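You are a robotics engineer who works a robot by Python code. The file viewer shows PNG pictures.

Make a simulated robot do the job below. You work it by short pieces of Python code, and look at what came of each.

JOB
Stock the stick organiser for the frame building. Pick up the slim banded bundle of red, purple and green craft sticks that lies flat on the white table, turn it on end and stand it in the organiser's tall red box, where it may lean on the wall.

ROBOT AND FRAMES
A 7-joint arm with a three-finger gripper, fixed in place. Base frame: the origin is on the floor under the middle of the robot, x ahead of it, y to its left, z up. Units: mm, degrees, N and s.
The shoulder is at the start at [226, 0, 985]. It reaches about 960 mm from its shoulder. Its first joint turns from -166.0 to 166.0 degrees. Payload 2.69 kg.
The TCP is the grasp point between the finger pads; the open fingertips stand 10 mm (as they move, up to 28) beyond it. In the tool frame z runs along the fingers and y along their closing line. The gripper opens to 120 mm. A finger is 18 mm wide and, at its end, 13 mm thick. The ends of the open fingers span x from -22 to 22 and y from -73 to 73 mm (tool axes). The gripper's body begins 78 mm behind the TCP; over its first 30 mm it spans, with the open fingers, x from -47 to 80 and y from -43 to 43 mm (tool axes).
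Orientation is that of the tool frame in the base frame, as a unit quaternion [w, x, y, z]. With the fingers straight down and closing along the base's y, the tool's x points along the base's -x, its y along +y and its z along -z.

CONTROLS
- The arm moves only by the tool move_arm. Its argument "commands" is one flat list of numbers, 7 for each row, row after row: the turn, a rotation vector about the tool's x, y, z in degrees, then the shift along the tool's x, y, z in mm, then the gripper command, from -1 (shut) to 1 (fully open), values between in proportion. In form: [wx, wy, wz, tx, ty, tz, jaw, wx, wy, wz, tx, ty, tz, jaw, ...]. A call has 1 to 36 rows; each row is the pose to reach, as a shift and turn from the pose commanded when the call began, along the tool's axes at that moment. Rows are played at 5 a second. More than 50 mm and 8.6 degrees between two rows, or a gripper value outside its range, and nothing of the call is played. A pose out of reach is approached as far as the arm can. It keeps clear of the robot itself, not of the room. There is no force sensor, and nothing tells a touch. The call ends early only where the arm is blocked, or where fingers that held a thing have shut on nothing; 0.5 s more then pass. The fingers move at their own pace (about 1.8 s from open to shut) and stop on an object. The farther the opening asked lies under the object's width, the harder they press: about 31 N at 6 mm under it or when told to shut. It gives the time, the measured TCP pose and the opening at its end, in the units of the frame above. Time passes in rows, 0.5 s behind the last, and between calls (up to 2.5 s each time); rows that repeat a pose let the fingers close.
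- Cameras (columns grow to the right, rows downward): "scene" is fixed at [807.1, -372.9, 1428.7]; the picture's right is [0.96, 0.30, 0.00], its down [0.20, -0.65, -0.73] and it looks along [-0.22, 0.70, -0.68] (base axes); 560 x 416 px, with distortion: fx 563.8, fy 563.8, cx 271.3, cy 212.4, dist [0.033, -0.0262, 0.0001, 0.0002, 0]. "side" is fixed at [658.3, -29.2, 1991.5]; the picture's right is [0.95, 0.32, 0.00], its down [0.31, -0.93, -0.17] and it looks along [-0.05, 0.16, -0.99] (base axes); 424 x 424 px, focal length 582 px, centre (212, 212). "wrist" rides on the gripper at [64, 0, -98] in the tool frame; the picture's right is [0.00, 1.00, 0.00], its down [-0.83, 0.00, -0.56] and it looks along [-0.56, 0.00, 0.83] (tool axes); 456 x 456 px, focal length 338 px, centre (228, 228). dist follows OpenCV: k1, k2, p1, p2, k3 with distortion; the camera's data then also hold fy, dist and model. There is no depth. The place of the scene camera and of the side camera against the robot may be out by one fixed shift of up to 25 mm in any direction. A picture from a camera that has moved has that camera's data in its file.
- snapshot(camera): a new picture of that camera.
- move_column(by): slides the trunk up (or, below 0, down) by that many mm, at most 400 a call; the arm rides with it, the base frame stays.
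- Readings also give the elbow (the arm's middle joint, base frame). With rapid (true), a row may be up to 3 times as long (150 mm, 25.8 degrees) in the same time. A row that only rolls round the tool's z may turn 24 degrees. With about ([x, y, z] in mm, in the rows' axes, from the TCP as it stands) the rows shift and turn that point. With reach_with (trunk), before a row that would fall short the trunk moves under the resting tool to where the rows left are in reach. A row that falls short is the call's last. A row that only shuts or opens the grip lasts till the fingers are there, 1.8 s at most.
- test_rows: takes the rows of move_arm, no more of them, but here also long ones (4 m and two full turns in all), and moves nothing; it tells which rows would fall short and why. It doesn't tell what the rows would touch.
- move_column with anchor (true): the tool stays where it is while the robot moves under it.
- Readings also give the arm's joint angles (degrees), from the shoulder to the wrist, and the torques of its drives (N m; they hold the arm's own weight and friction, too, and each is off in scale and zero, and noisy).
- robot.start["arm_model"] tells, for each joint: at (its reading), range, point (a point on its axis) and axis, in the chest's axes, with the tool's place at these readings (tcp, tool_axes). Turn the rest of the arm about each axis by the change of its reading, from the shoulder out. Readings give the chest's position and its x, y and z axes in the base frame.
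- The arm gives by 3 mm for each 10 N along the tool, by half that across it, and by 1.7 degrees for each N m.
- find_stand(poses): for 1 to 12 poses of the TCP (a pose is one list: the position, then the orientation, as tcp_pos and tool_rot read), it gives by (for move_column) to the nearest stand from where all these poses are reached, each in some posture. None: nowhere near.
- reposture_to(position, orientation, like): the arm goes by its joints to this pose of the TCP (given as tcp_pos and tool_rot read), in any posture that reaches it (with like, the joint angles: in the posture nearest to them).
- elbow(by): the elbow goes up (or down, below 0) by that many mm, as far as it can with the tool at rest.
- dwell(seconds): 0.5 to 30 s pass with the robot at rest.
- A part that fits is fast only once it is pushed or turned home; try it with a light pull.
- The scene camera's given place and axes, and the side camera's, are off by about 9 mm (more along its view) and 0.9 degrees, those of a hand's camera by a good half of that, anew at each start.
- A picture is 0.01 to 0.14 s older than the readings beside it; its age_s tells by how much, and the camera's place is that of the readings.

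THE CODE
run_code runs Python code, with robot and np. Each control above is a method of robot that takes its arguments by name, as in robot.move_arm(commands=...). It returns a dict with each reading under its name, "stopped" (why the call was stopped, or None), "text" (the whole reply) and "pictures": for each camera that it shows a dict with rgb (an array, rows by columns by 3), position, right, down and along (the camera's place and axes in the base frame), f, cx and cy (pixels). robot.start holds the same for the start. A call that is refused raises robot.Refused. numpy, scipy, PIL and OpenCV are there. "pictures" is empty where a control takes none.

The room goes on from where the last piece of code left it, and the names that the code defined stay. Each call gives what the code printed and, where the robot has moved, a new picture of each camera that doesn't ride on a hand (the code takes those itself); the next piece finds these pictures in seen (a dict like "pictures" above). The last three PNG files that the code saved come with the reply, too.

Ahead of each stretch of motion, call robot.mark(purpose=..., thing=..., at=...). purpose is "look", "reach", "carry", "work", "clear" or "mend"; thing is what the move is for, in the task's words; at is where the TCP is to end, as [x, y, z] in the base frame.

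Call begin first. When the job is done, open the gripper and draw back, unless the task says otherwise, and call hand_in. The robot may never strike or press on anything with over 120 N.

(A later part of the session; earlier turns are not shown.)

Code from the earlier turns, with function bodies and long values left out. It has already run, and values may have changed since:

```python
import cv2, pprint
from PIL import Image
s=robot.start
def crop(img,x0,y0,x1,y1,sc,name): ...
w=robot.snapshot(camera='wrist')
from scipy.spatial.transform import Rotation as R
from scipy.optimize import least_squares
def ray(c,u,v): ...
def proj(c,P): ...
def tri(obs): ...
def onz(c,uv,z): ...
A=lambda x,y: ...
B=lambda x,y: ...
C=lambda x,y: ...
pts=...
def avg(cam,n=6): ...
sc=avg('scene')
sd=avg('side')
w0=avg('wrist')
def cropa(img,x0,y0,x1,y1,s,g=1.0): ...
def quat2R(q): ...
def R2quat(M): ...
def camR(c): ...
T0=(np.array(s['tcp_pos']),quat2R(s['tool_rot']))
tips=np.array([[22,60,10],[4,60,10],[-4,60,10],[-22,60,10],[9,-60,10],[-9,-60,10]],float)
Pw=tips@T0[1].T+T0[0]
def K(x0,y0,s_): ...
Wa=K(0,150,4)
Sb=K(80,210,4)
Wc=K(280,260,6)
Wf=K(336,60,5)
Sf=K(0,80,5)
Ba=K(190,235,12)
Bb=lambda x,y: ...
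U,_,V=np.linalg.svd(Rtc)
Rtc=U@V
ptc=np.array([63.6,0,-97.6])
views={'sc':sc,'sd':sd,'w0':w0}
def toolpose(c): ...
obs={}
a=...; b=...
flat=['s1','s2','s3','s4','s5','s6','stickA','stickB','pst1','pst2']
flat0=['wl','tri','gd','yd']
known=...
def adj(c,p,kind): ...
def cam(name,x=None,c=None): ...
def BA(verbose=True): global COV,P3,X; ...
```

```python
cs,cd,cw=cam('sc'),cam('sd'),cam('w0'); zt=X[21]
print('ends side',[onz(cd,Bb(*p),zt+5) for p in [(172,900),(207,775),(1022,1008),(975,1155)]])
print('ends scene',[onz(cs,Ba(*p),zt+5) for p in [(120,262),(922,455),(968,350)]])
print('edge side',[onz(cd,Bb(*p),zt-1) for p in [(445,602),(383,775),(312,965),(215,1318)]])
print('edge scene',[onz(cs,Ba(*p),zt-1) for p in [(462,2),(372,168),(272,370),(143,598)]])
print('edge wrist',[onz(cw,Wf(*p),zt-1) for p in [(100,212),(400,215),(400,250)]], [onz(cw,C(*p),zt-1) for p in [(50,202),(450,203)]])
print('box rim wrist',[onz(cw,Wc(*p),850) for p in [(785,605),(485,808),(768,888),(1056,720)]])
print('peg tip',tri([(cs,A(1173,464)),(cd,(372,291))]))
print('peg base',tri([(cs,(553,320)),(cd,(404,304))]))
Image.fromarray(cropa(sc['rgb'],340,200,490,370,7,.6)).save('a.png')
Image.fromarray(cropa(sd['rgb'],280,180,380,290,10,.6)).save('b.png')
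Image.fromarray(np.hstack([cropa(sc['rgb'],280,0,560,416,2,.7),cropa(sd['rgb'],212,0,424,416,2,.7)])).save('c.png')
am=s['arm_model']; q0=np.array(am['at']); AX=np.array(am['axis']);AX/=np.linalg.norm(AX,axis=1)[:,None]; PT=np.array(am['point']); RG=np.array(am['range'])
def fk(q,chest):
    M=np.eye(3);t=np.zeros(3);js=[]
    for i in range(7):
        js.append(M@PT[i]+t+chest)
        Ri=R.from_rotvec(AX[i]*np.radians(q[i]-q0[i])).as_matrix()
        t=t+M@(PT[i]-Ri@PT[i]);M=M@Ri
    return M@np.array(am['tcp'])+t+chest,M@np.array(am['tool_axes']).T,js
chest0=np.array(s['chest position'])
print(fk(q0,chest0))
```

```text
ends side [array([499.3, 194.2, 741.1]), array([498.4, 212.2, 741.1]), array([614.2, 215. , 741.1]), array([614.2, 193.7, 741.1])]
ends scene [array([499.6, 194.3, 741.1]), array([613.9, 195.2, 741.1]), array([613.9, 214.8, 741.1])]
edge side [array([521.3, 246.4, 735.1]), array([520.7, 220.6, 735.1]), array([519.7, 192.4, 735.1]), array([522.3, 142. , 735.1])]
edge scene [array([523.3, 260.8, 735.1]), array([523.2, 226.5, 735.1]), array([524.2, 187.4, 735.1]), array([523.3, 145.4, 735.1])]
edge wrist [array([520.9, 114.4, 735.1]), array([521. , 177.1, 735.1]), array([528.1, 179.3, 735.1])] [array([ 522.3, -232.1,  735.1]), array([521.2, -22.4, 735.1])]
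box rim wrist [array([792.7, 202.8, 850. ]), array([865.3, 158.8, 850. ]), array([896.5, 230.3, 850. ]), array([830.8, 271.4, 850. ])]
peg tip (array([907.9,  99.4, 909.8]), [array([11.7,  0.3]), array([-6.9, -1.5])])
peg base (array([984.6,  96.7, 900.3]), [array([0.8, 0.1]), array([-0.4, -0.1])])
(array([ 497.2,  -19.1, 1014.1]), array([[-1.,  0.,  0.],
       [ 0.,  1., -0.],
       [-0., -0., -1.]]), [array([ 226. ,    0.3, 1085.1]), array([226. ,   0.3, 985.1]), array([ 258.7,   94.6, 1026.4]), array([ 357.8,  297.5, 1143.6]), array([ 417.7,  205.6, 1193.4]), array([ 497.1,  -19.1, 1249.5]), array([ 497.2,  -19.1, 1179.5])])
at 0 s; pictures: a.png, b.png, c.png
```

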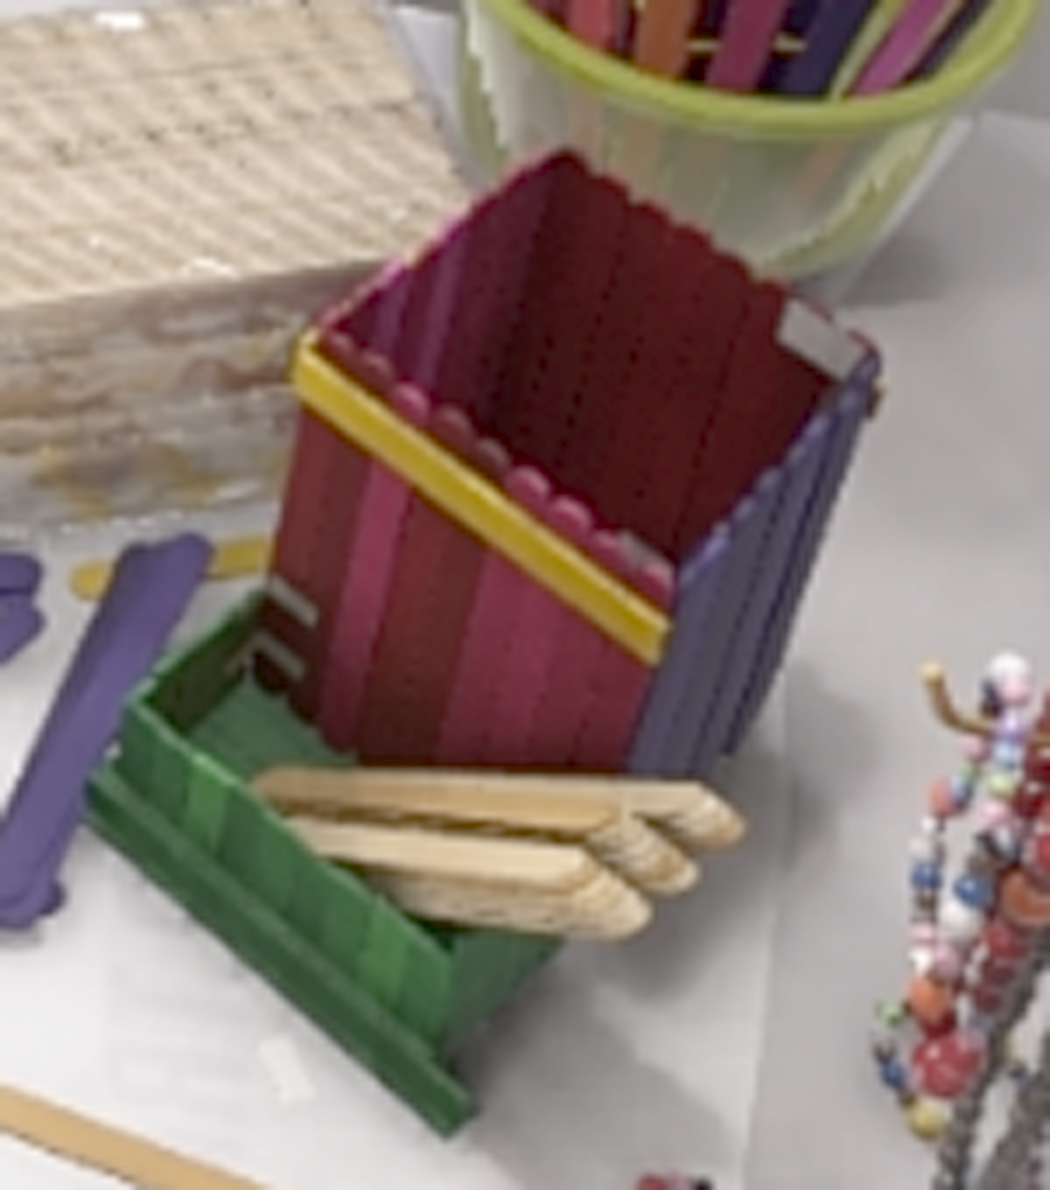

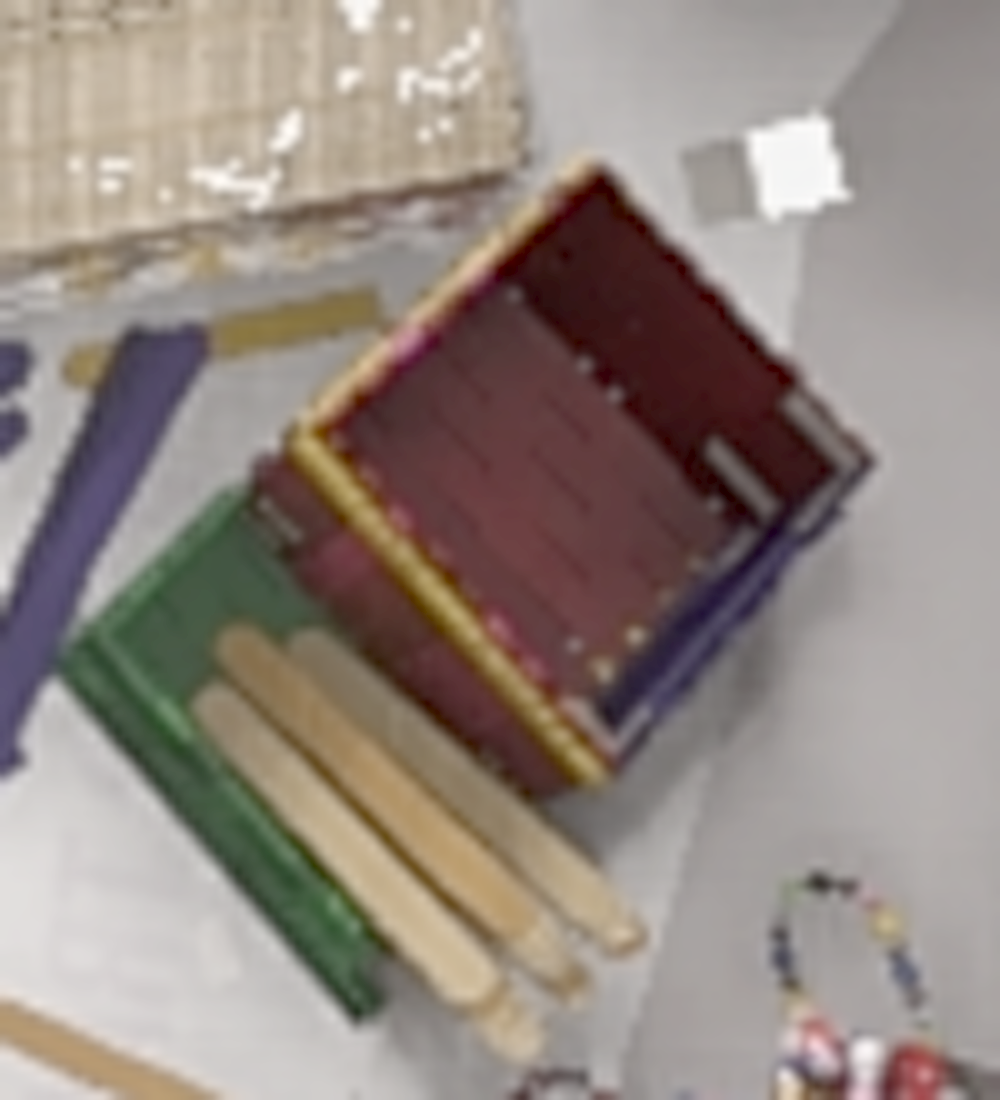

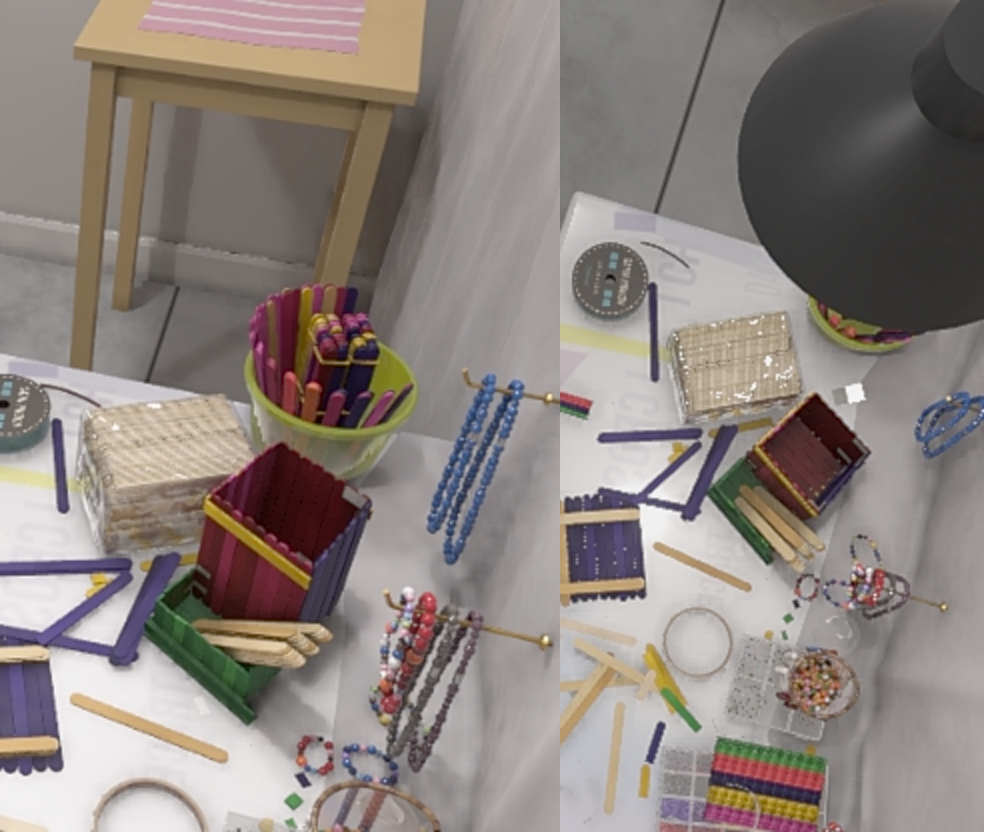

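```python
Rd=np.array([[-1,0,0],[0,1,0],[0,0,-1.]])
Ry=lambda a:R.from_euler('y',a,degrees=True).as_matrix()
Rz=lambda a:R.from_euler('z',a,degrees=True).as_matrix()
Rx=lambda a:R.from_euler('x',a,degrees=True).as_matrix()
def Rpick(th): return Ry(-(90-th))@Rd
def rows_from(P0,R0,poses):
    out=[]
    for P,M,j in poses:
        out+=list(np.degrees(R.from_matrix(R0.T@M).as_rotvec()))+list(R0.T@(np.array(P)-P0))+[j]
    return [float(v) for v in out]
Pc,Rc=np.array([497.,-19,1013.4]),Rd.copy()
for th in (20,25,30,35,40,45,50):
    M=Rpick(th); P=np.array([517,204,738])-28*M[:,2]
    Pp=P-45*M[:,2]
    r=robot.find_stand(poses=[list(map(float,list(P)+R2quat(M))),list(map(float,list(Pp)+R2quat(M)))])
    print(th,P,r['text'])
    r=robot.test_rows(commands=rows_from(Pc,Rc,[(Pp,M,0),(P,M,0)])); print('   ',r['text'])
def ik(P,M,chest,qs):
    def f(q):
        p,m,_=fk(q,chest)
        return np.r_[(p-P)/3,np.degrees(R.from_matrix(M.T@m).as_rotvec()),(q-qs)*0.002]
    o=least_squares(f,np.clip(qs,RG[:,0]+1,RG[:,1]-1),bounds=(RG[:,0],RG[:,1]))
    return o.x,np.linalg.norm(o.fun[:6])
for th in (30,40):
  for dz in (52,0,-150,-200,-250,-300,-350):
    M=Rpick(th); P=np.array([517,204,738])-28*M[:,2]
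    ch=chest0+[0,0,dz]
    q,e=ik(P,M,ch,q0); print(th,dz,q,round(e,1),fk(q,ch)[2][3])
```

```text
20 [490.7 204.  747.6] by: None
    would fall short: row 1, 2 (row 1: joint 4 at its end (1 is at the shoulder); short by 255.0 mm and 53.0 degrees; the last pose is in reach with the trunk moved by -350.0 mm; with reach_with the robot looks for a place from which the rows are in reach)
25 [491.6 204.  749.8] by: None
    would fall short: row 1, 2 (row 1: joint 4 at its end (1 is at the shoulder); short by 247.0 mm and 49.0 degrees; the last pose is in reach with the trunk moved by -350.0 mm; with reach_with the robot looks for a place from which the rows are in reach)
30 [492.8 204.  752. ] by: None
    would fall short: row 1, 2 (row 1: joint 4 at its end (1 is at the shoulder); short by 239.0 mm and 44.0 degrees; the last pose is in reach with the trunk moved by -300.0 mm; with reach_with the robot looks for a place from which the rows are in reach)
35 [494.1 204.  754.1] by: -300.0
    would fall short: row 1, 2 (row 1: joint 4 at its end (1 is at the shoulder); short by 230.0 mm and 38.0 degrees; the last pose is in reach with the trunk moved by -300.0 mm; with reach_with the robot looks for a place from which the rows are in reach)
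40 [495.6 204.  756. ] by: -300.0
    would fall short: row 1, 2 (row 1: joint 4 at its end (1 is at the shoulder); short by 219.0 mm and 35.0 degrees; the last pose is in reach with the trunk moved by -250.0 mm; with reach_with the robot looks for a place from which the rows are in reach)
45 [497.2 204.  757.8] by: -300.0
    would fall short: row 1, 2 (row 1: joint 4 at its end (1 is at the shoulder); short by 209.0 mm and 30.0 degrees; the last pose is in reach with the trunk moved by -250.0 mm; with reach_with the robot looks for a place from which the rows are in reach)
50 [499.  204.  759.4] by: -200.0
    would fall short: row 1, 2 (row 1: joint 4 at its end (1 is at the shoulder); short by 195.0 mm and 25.0 degrees; the last pose is in reach with the trunk moved by -200.0 mm; with reach_with the robot looks for a place from which the rows are in reach)
30 52 [-150.1   79.6  126.9  147.   -44.2  -20.4  -10.1] 0.3 [-63.4 199.6 951.3]
30 0 [-138.9  101.8  123.9  147.    16.7   -4.5  -88.6] 6.2 [ -23.2  256.7 1039.3]
30 -150 [ -87.5   26.9   14.3  147.   -81.9 -115.     1.6] 11.1 [243.3 193.2 529.7]
30 -200 [ -86.6   39.1   13.4  147.   -86.4 -115.   -10.7] 8.4 [249.  253.2 527.6]
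30 -250 [ -94.5   51.5   19.2  147.   -91.1 -107.4  -20.5] 4.0 [213.7 302.8 537.2]
30 -300 [-106.2   65.2   25.8  145.3  -96.8  -94.   -26.2] 0.0 [145.6 331.1 562.8]
30 -350 [-102.3   73.3   20.6  139.2 -100.   -96.1  -29.4] 0.0 [162.8 349.1 563.3]
40 52 [-128.9  104.1  127.3  147.    -8.8  -16.1  -68.3] 3.2 [  25.3  293.6 1104.1]
40 0 [-144.6   78.5  105.4  147.   -75.9  -41.3    1.4] 7.7 [-40.5 231.1 904.4]
40 -150 [ -96.4   39.5   29.6  147.   -83.2 -115.   -11.1] 7.6 [215.2 253.4 576.9]
40 -200 [ -96.    50.6   27.   147.   -88.7 -112.4  -20.8] 3.6 [210.7 298.5 581. ]
40 -250 [-109.1   67.1   34.2  145.4  -97.2  -96.2  -26.3] 0.0 [132.4 330.9 622.1]
40 -300 [-104.    74.1   27.4  139.7 -101.3  -99.3  -29.5] 0.0 [155.9 348.4 616.4]
40 -350 [-100.5   81.2   22.8  133.1 -104.4 -101.7  -31.4] 0.0 [173.6 357.4 611.9]
at 0 s; pictures: scene, side
```

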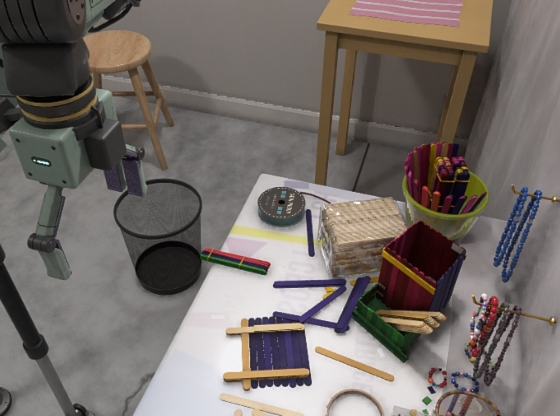

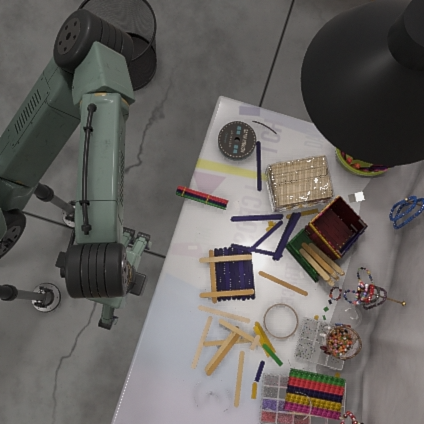

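```python
print('feet side',onz(cd,(47,297),0),onz(cd,(72,216),0)); print('feet scene',onz(cs,(78,413),0),onz(cs,(0,400),0))
print('collar',tri([(cs,(37,347)),(cd,(44,191))]))
print('bin rim',onz(cs,(158,208),280),onz(cs,(168,268),0))
Image.fromarray(np.hstack([cropa(sc['rgb'],0,200,150,416,4,.6),cropa(sd['rgb'],0,130,150,346,4,.6)])).save('a.png')
for z in (1100,1200,1300,1400,1500):
    p=np.array([onz(cd,uv,z) for uv in [(301,80),(312,126),(345,155),(395,164),(315,35),(345,10)]])
    o=least_squares(lambda c:np.linalg.norm(p[:,:2]-c[:2],axis=1)-c[2],[800,300,100]).x
    a=np.linspace(0,6.28,60);rim=np.c_[o[0]+o[2]*np.cos(a),o[1]+o[2]*np.sin(a),z+0*a]
    print(z,o,'lowest row in scene',proj(cs,rim)[:,1].max())
from scipy.spatial.transform import Slerp
def sm(t): return t*t*(3-2*t)
def seg(P0,R0,P1,R1,j0,j1,n,ease=sm):
    rv=R.from_matrix(R0.T@R1).as_rotvec()
    return [(P0+(P1-P0)*ease(k/n),R0@R.from_rotvec(rv*ease(k/n)).as_matrix(),j0+(j1-j0)*k/n) for k in range(1,n+1)]
jaw=lambda w_:w_/60-1
th=38; Mp=Rpick(th); Pg=np.array([517,204,738])-28*Mp[:,2]; Pp=Pg-35*Mp[:,2]
for dz in (260,280,300):
    ps=seg(Pc,Rc,Pp+[0,0,dz],Mp,1,jaw(44),12)
    print(dz,robot.test_rows(commands=rows_from(Pc,Rc,ps+[(Pg+[0,0,dz],Mp,0),(Pg+[0,0,dz-8],Mp,0)]))['text'])
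    q=q0.copy()
    for P,M,j in ps: q,e=ik(P,M,chest0,q)
    print(q,e,fk(q,chest0)[2][3])
q,e=ik(Pg+[0,0,300],Mp,chest0,q)
Mpl=Rz(-121)@Ry(95)@Mp
print(Mpl)
for k in range(1,11):
    t=k/10; P=(Pg+[0,0,300])*(1-t)+t*np.array([835,200,990]); M=Rz(-121*t)@Ry(85*t)@Mp
    q,e=ik(P,M,chest0,q); js=fk(q,chest0)[2]; print(q,round(e,1),js[3],js[5],proj(cd,js[3]),proj(cd,js[5]))
q,e=ik(np.array([835,200,850]),M,chest0,q);js=fk(q,chest0)[2];print(q,e,js[3],js[5])
```

```text
feet side [ 107.4 -146.8    0. ] [ 93.1 139.4   0. ]
feet scene [ 88.8 187.2   0. ] [-131.4  156.2    0. ]
collar (array([ 93. , 156. , 351.6]), [array([-1.2,  0.2]), array([ 0.8, -0.3])])
bin rim [100.5 719.  280. ] [ 93.  726.8  -0. ]
1100 [806.4 405.7 136.7] lowest row in scene 64.79839275532518
1200 [789.1 357.3 121.3] lowest row in scene -14.272007529160106
1300 [771.7 308.9 105.9] lowest row in scene -122.21575456318678
1400 [754.4 260.4  90.4] lowest row in scene -275.87990527507293
1500 [737. 212.  75.] lowest row in scene -451.35080655325794
260 every row is in reach
[-102.2   65.5   20.9  144.2 -101.6 -105.5  -28.2] 1.1224239263072713e-05 [165.9 336.4 865.7]
280 every row is in reach
[-100.5   68.8   18.8  141.8 -102.9 -106.4  -29.7] 9.978619047136111e-06 [173.9 344.3 886.2]
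300 every row is in reach
[ -98.9   72.1   17.   139.2 -104.  -107.3  -31. ] 8.918141046723908e-06 [181.5 350.6 906.6]
[[ 0.4  0.9  0.4]
 [ 0.6 -0.5  0.6]
 [ 0.7  0.  -0.7]]
[ -91.1   72.1   26.8  130.9 -100.8 -108.6  -20.2] 0.0 [235.1 352.8 904.4] [ 370.5  237.5 1219.4] [68.  61.7] [75.9 68.2]
[ -84.9   75.9   31.5  120.6 -102.8 -112.4   -9.4] 0.0 [276.2 353.7 926.7] [ 439.7  258.4 1235. ] [85.4 62.4] [126.1  64.2]
[ -80.2   81.6   38.   110.3 -104.5 -115.     2.9] 0.0 [308.8 351.5 960.1] [ 512.2  264.9 1246.3] [97.6 61. ] [177.5  71.8]
[ -77.1   89.8   47.2  100.5 -106.5 -115.    17.4] 0.0 [ 331.8  345.4 1007.9] [ 582.6  256.7 1253. ] [103.4  56.4] [225.8  90.6]
[ -72.6   97.9   56.5   91.8 -106.7 -115.    32.8] 0.0 [ 359.7  329.2 1054. ] [ 645.8  235.7 1254.8] [110.8  57.9] [267.  118.5]
[ -66.9  104.2   64.8   84.8 -104.2 -115.    48.1] 0.0 [ 390.7  305.4 1088.2] [ 697.7  205.4 1251.5] [120.2  67.4] [298.3 152.2]
[ -60.8  107.3   70.5   80.2  -97.8 -115.    62.3] 0.0 [ 420.8  281.1 1103.5] [ 735.7  170.5 1242.9] [131.6  82.5] [317.9 187.3]
[ -56.4  109.2   75.3   78.5  -90.5 -112.3   75.1] 0.0 [ 441.1  262.1 1111.8] [ 759.2  136.3 1229.3] [139.1  95.1] [326. 219.]
[ -54.   110.1   79.2   79.7  -83.3 -106.9   85.8] 0.0 [ 451.3  251.5 1115.3] [ 769.3  108.  1210.7] [142.8 102.2] [324.8 243.4]
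[-53.7 110.2  82.   82.9 -75.9 -99.   94.3] 0.0 [ 453.1  250.5 1114. ] [ 768.9   90.  1187.4] [143.8 103.5] [317.8 257.6]
[-55.4 100.1  90.8  91.3 -67.2 -91.7  85.5] 0.00011687157540551744 [ 456.3  272.1 1047.7] [ 768.9   90.1 1047.4]
at 0 s; pictures: scene, side, a.png
```

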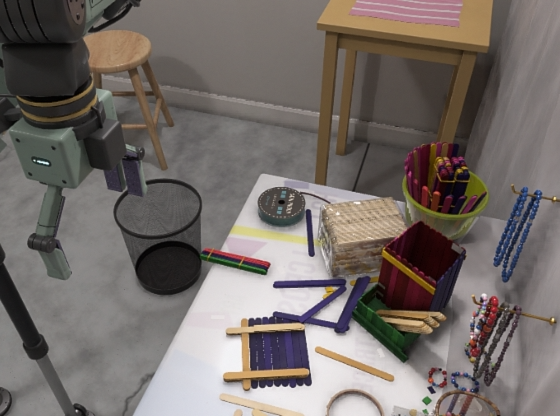

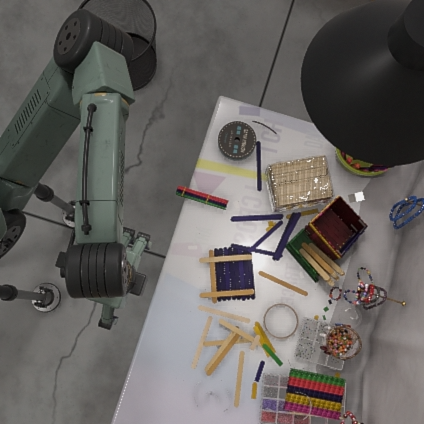

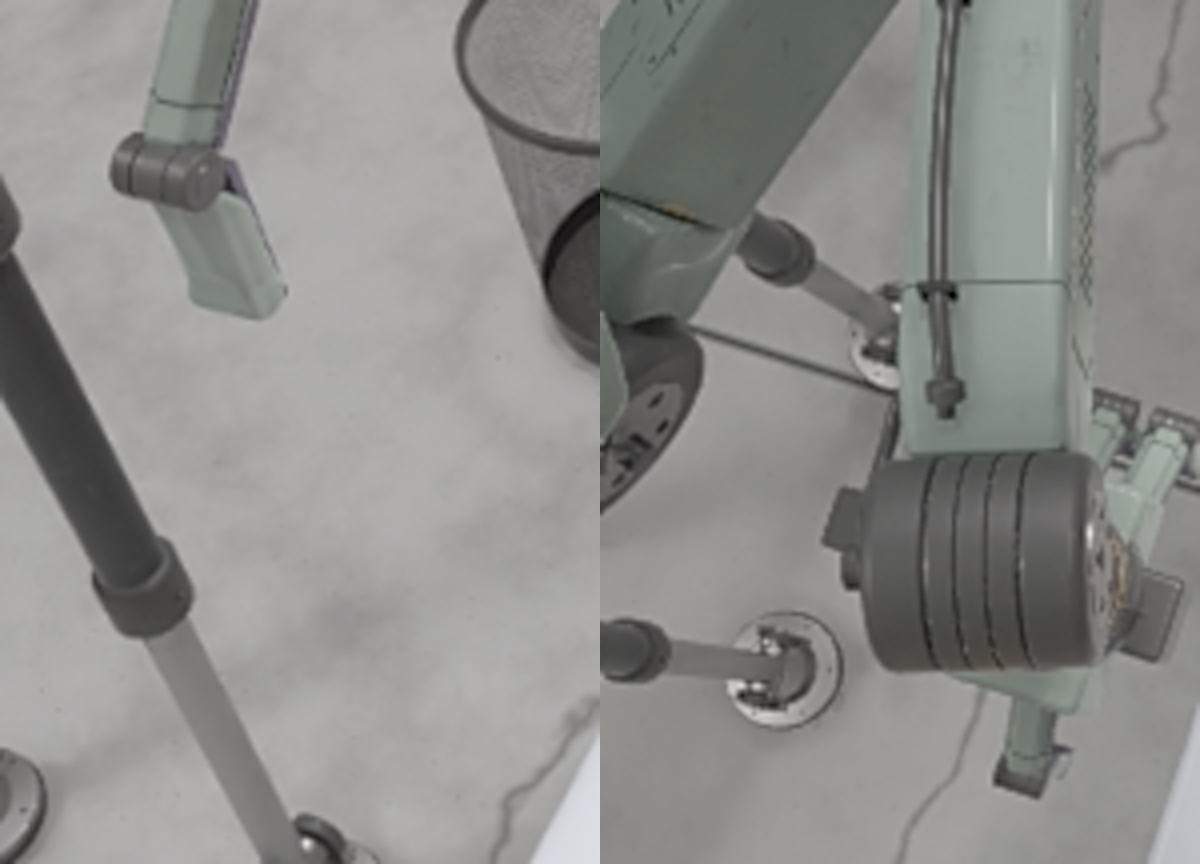

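```python
robot.mark(purpose='reach',thing='banded bundle of craft sticks',at=[float(v) for v in Pg])
DZ=275
def go(ps,**k):
    global Pc,Rc,last
    last=robot.move_arm(commands=rows_from(Pc,Rc,ps),**k)
    Pc,Rc=np.array(ps[-1][0],float),ps[-1][1]
    print(last['text']); print('cmd',Pc,'rot err',np.degrees(R.from_matrix(Rc.T@quat2R(last['tool_rot'])).as_rotvec()))
    return last
r=go(seg(Pc,Rc,Pp+[0,0,DZ],Mp,1,jaw(44),11))
w1=avg('wrist',4); sc1=avg('scene',4); sd1=avg('side',4); r1=r
if r['stopped'] is None and np.linalg.norm(np.array(r['tcp_pos'])-Pc)<4:
    r2=robot.move_column(by=-DZ); print(r2['text']); Pc=Pc-[0,0,DZ]
    w2=avg('wrist',4); sc2=avg('scene',4); sd2=avg('side',4)
    Image.fromarray(cropa(w2['rgb'],0,0,456,456,2,.8)).save('b.png')
    Image.fromarray(np.vstack([cropa(sc2['rgb'],150,210,290,290,8,.8),cropa(sd2['rgb'],130,160,242,225,10,.8)])).save('c.png')
Image.fromarray(cropa(w1['rgb'],0,0,456,456,2,.8)).save('a.png')
```

```text
t: 2.7
tcp_pos: [468.1, 203.9, 1051.8]
tool_rot: [0.437, 0.002, 0.899, -0.002]
width: 43.5
joint angles: [-111.7, 72.6, 26.7, 142.2, -106.2, -95.3, -26.5]
joint torques: [0.01, 13.85, -4.46, -4.64, 0.69, 1.12, 0.09]
elbow: [109.5, 332.3, 904.4]
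joints allow a turn about the tool's z of: [200.0, -50.0]
trunk travel left (down, up): [-562.0, 52.0]
chest position: [126.0, 0.3, 985.0]
chest axes: [[1.0, 0.0, 0.0], [0.0, 1.0, -0.0001], [0.0, 0.0001, 1.0]]
cmd [ 467.4  204.  1051.8] rot err [0.3 0.2 0.1]
t: 7.0
tcp_pos: [465.6, 204.2, 777.8]
tool_rot: [0.437, 0.001, 0.899, -0.001]
width: 43.5
joint angles: [-111.7, 72.6, 26.6, 142.1, -106.2, -95.6, -26.6]
joint torques: [-0.81, 13.11, -4.44, -4.38, 0.65, 1.22, 0.17]
elbow: [112.4, 335.7, 636.6]
trunk travel left (down, up): [-287.0, 327.0]
chest position: [125.8, -0.4, 709.5]
chest axes: [[1.0, 0.0, 0.0], [0.0, 1.0, 0.0], [0.0, 0.0, 1.0]]
at 7 s; pictures: scene, side, b.png, c.png, a.png
```

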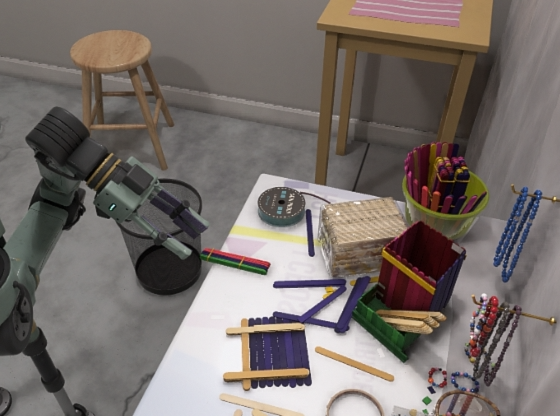

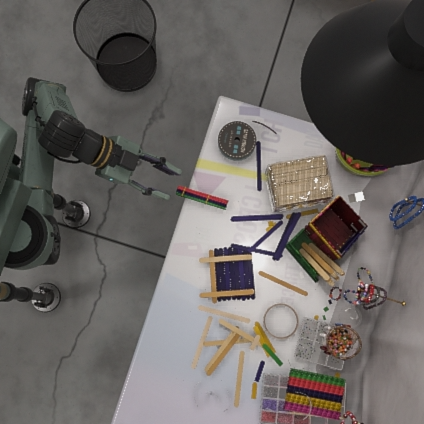

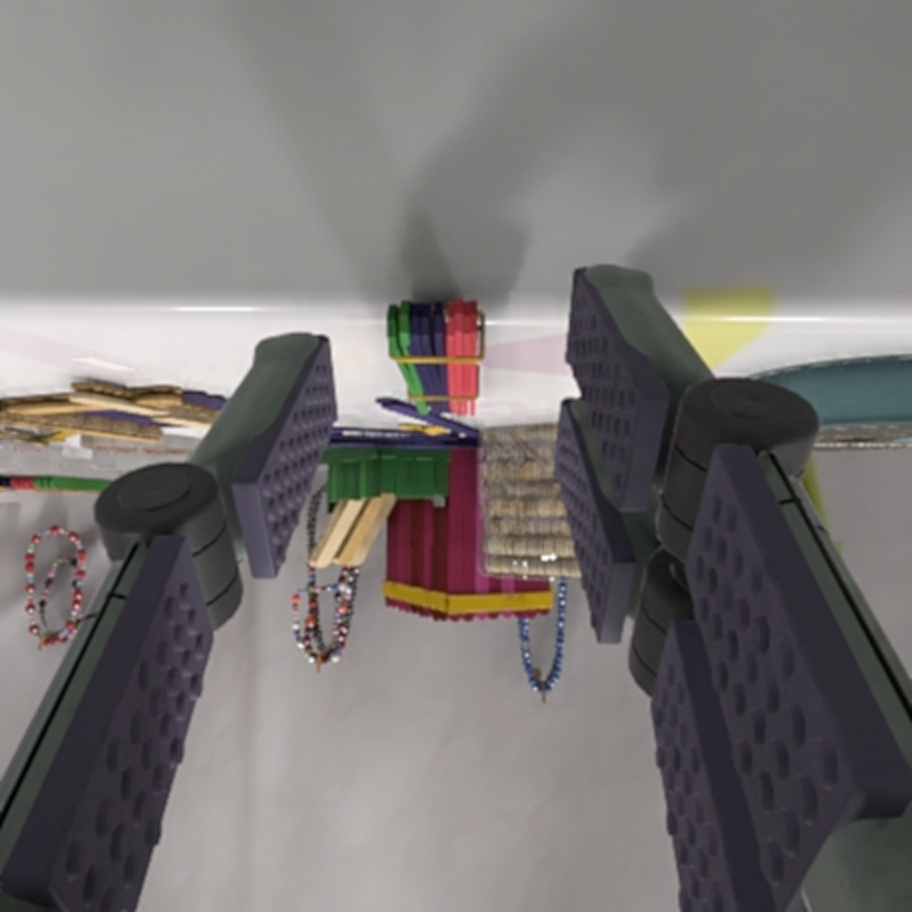

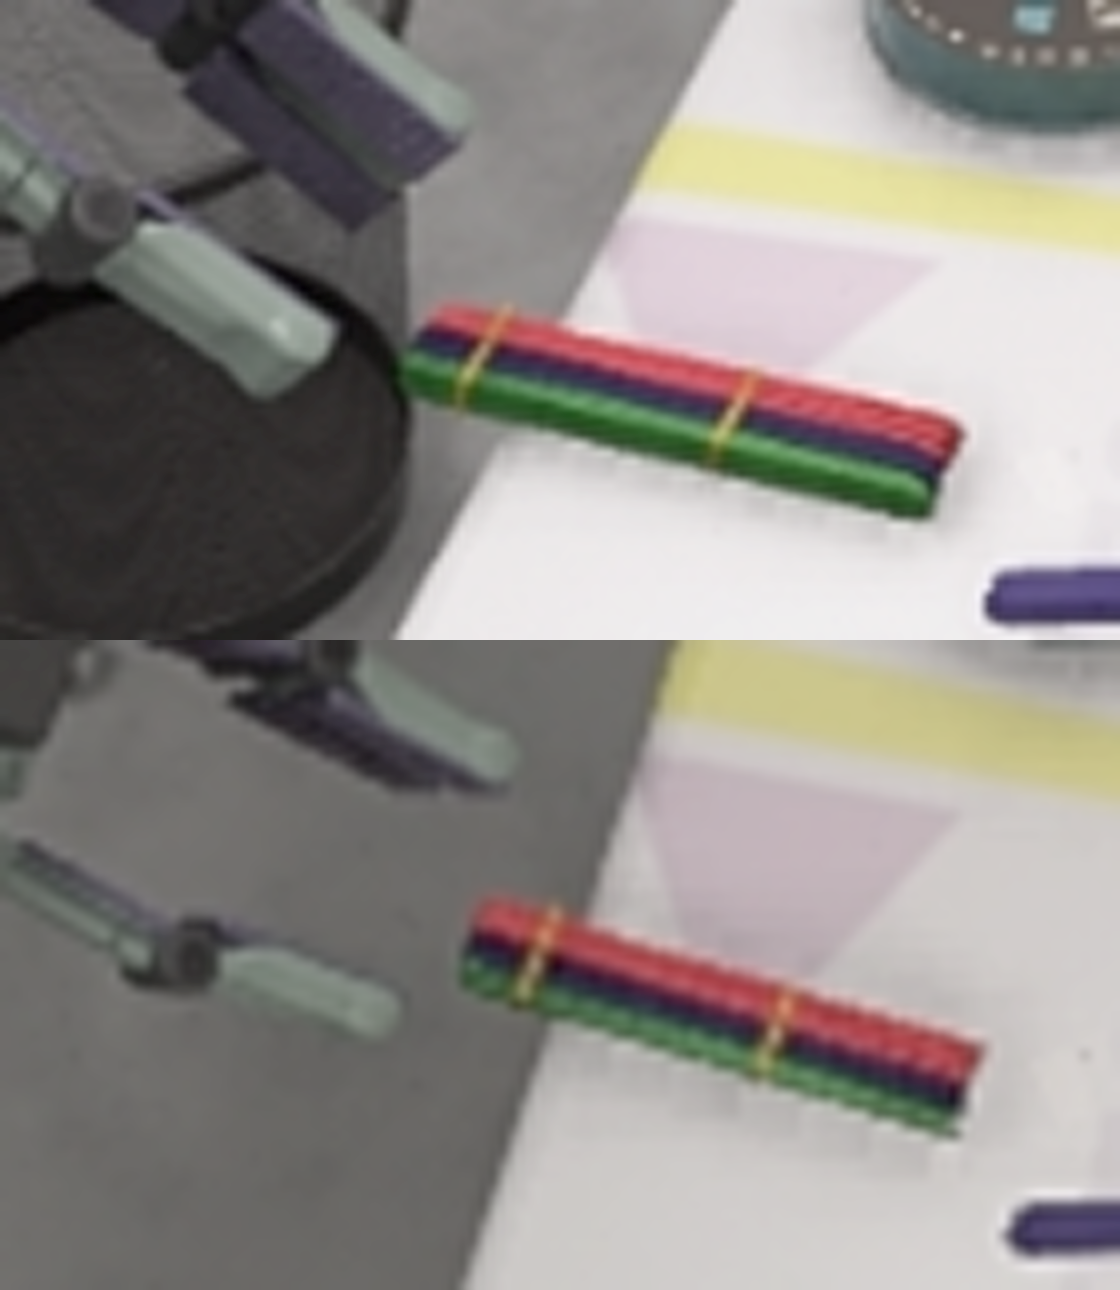

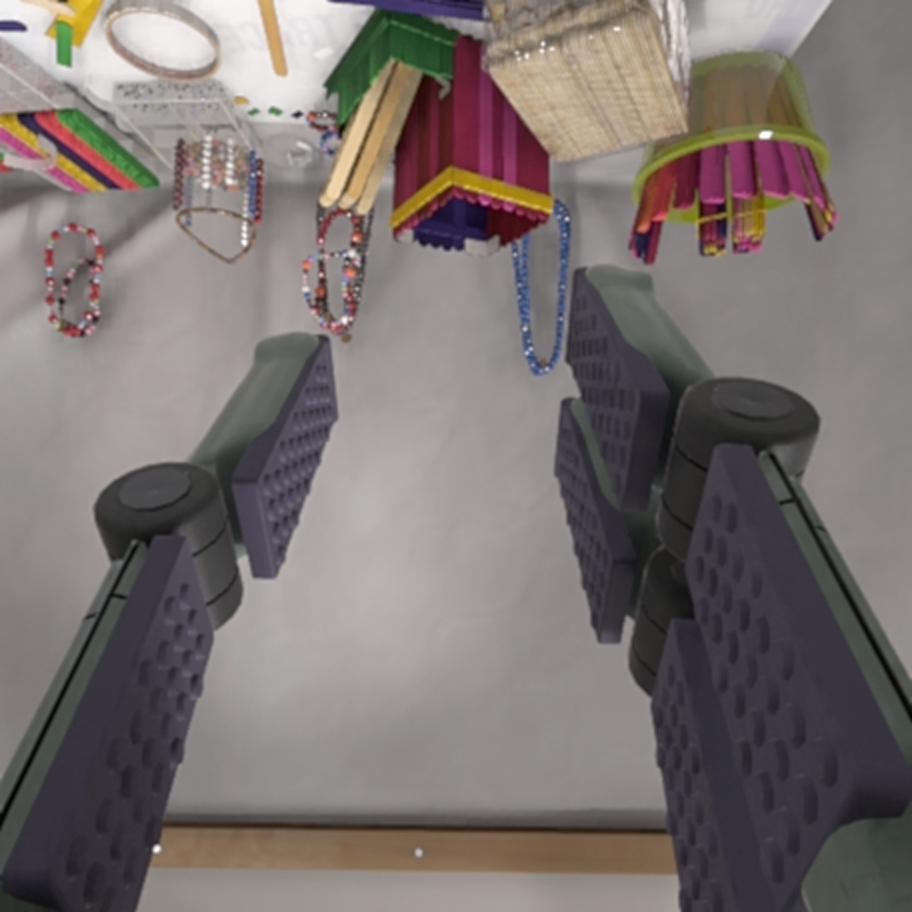

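```python
Image.fromarray(cropa(w2['rgb'],150,120,310,250,8,.7)).save('a.png')
Image.fromarray(np.vstack([cropa(w1['rgb'],110,0,290,135,7,.7),cropa(w2['rgb'],140,280,320,320,7,.7)])).save('b.png')
Image.fromarray(np.hstack([cropa(sc1['rgb'],0,0,200,200,3,.7),cropa(sd1['rgb'],0,30,200,230,3,.7)])).save('c.png')
print(toolpose(w1),toolpose(w2))
```

```text
(array([ 467. ,  202.7, 1052.9]), array([[-0.6,  0. ,  0.8],
       [-0. ,  1. , -0. ],
       [-0.8, -0. , -0.6]])) (array([466.9, 204. , 778.4]), array([[-0.6, -0. ,  0.8],
       [-0. ,  1. , -0. ],
       [-0.8, -0. , -0.6]]))
at 7 s; pictures: a.png, b.png, c.png
```

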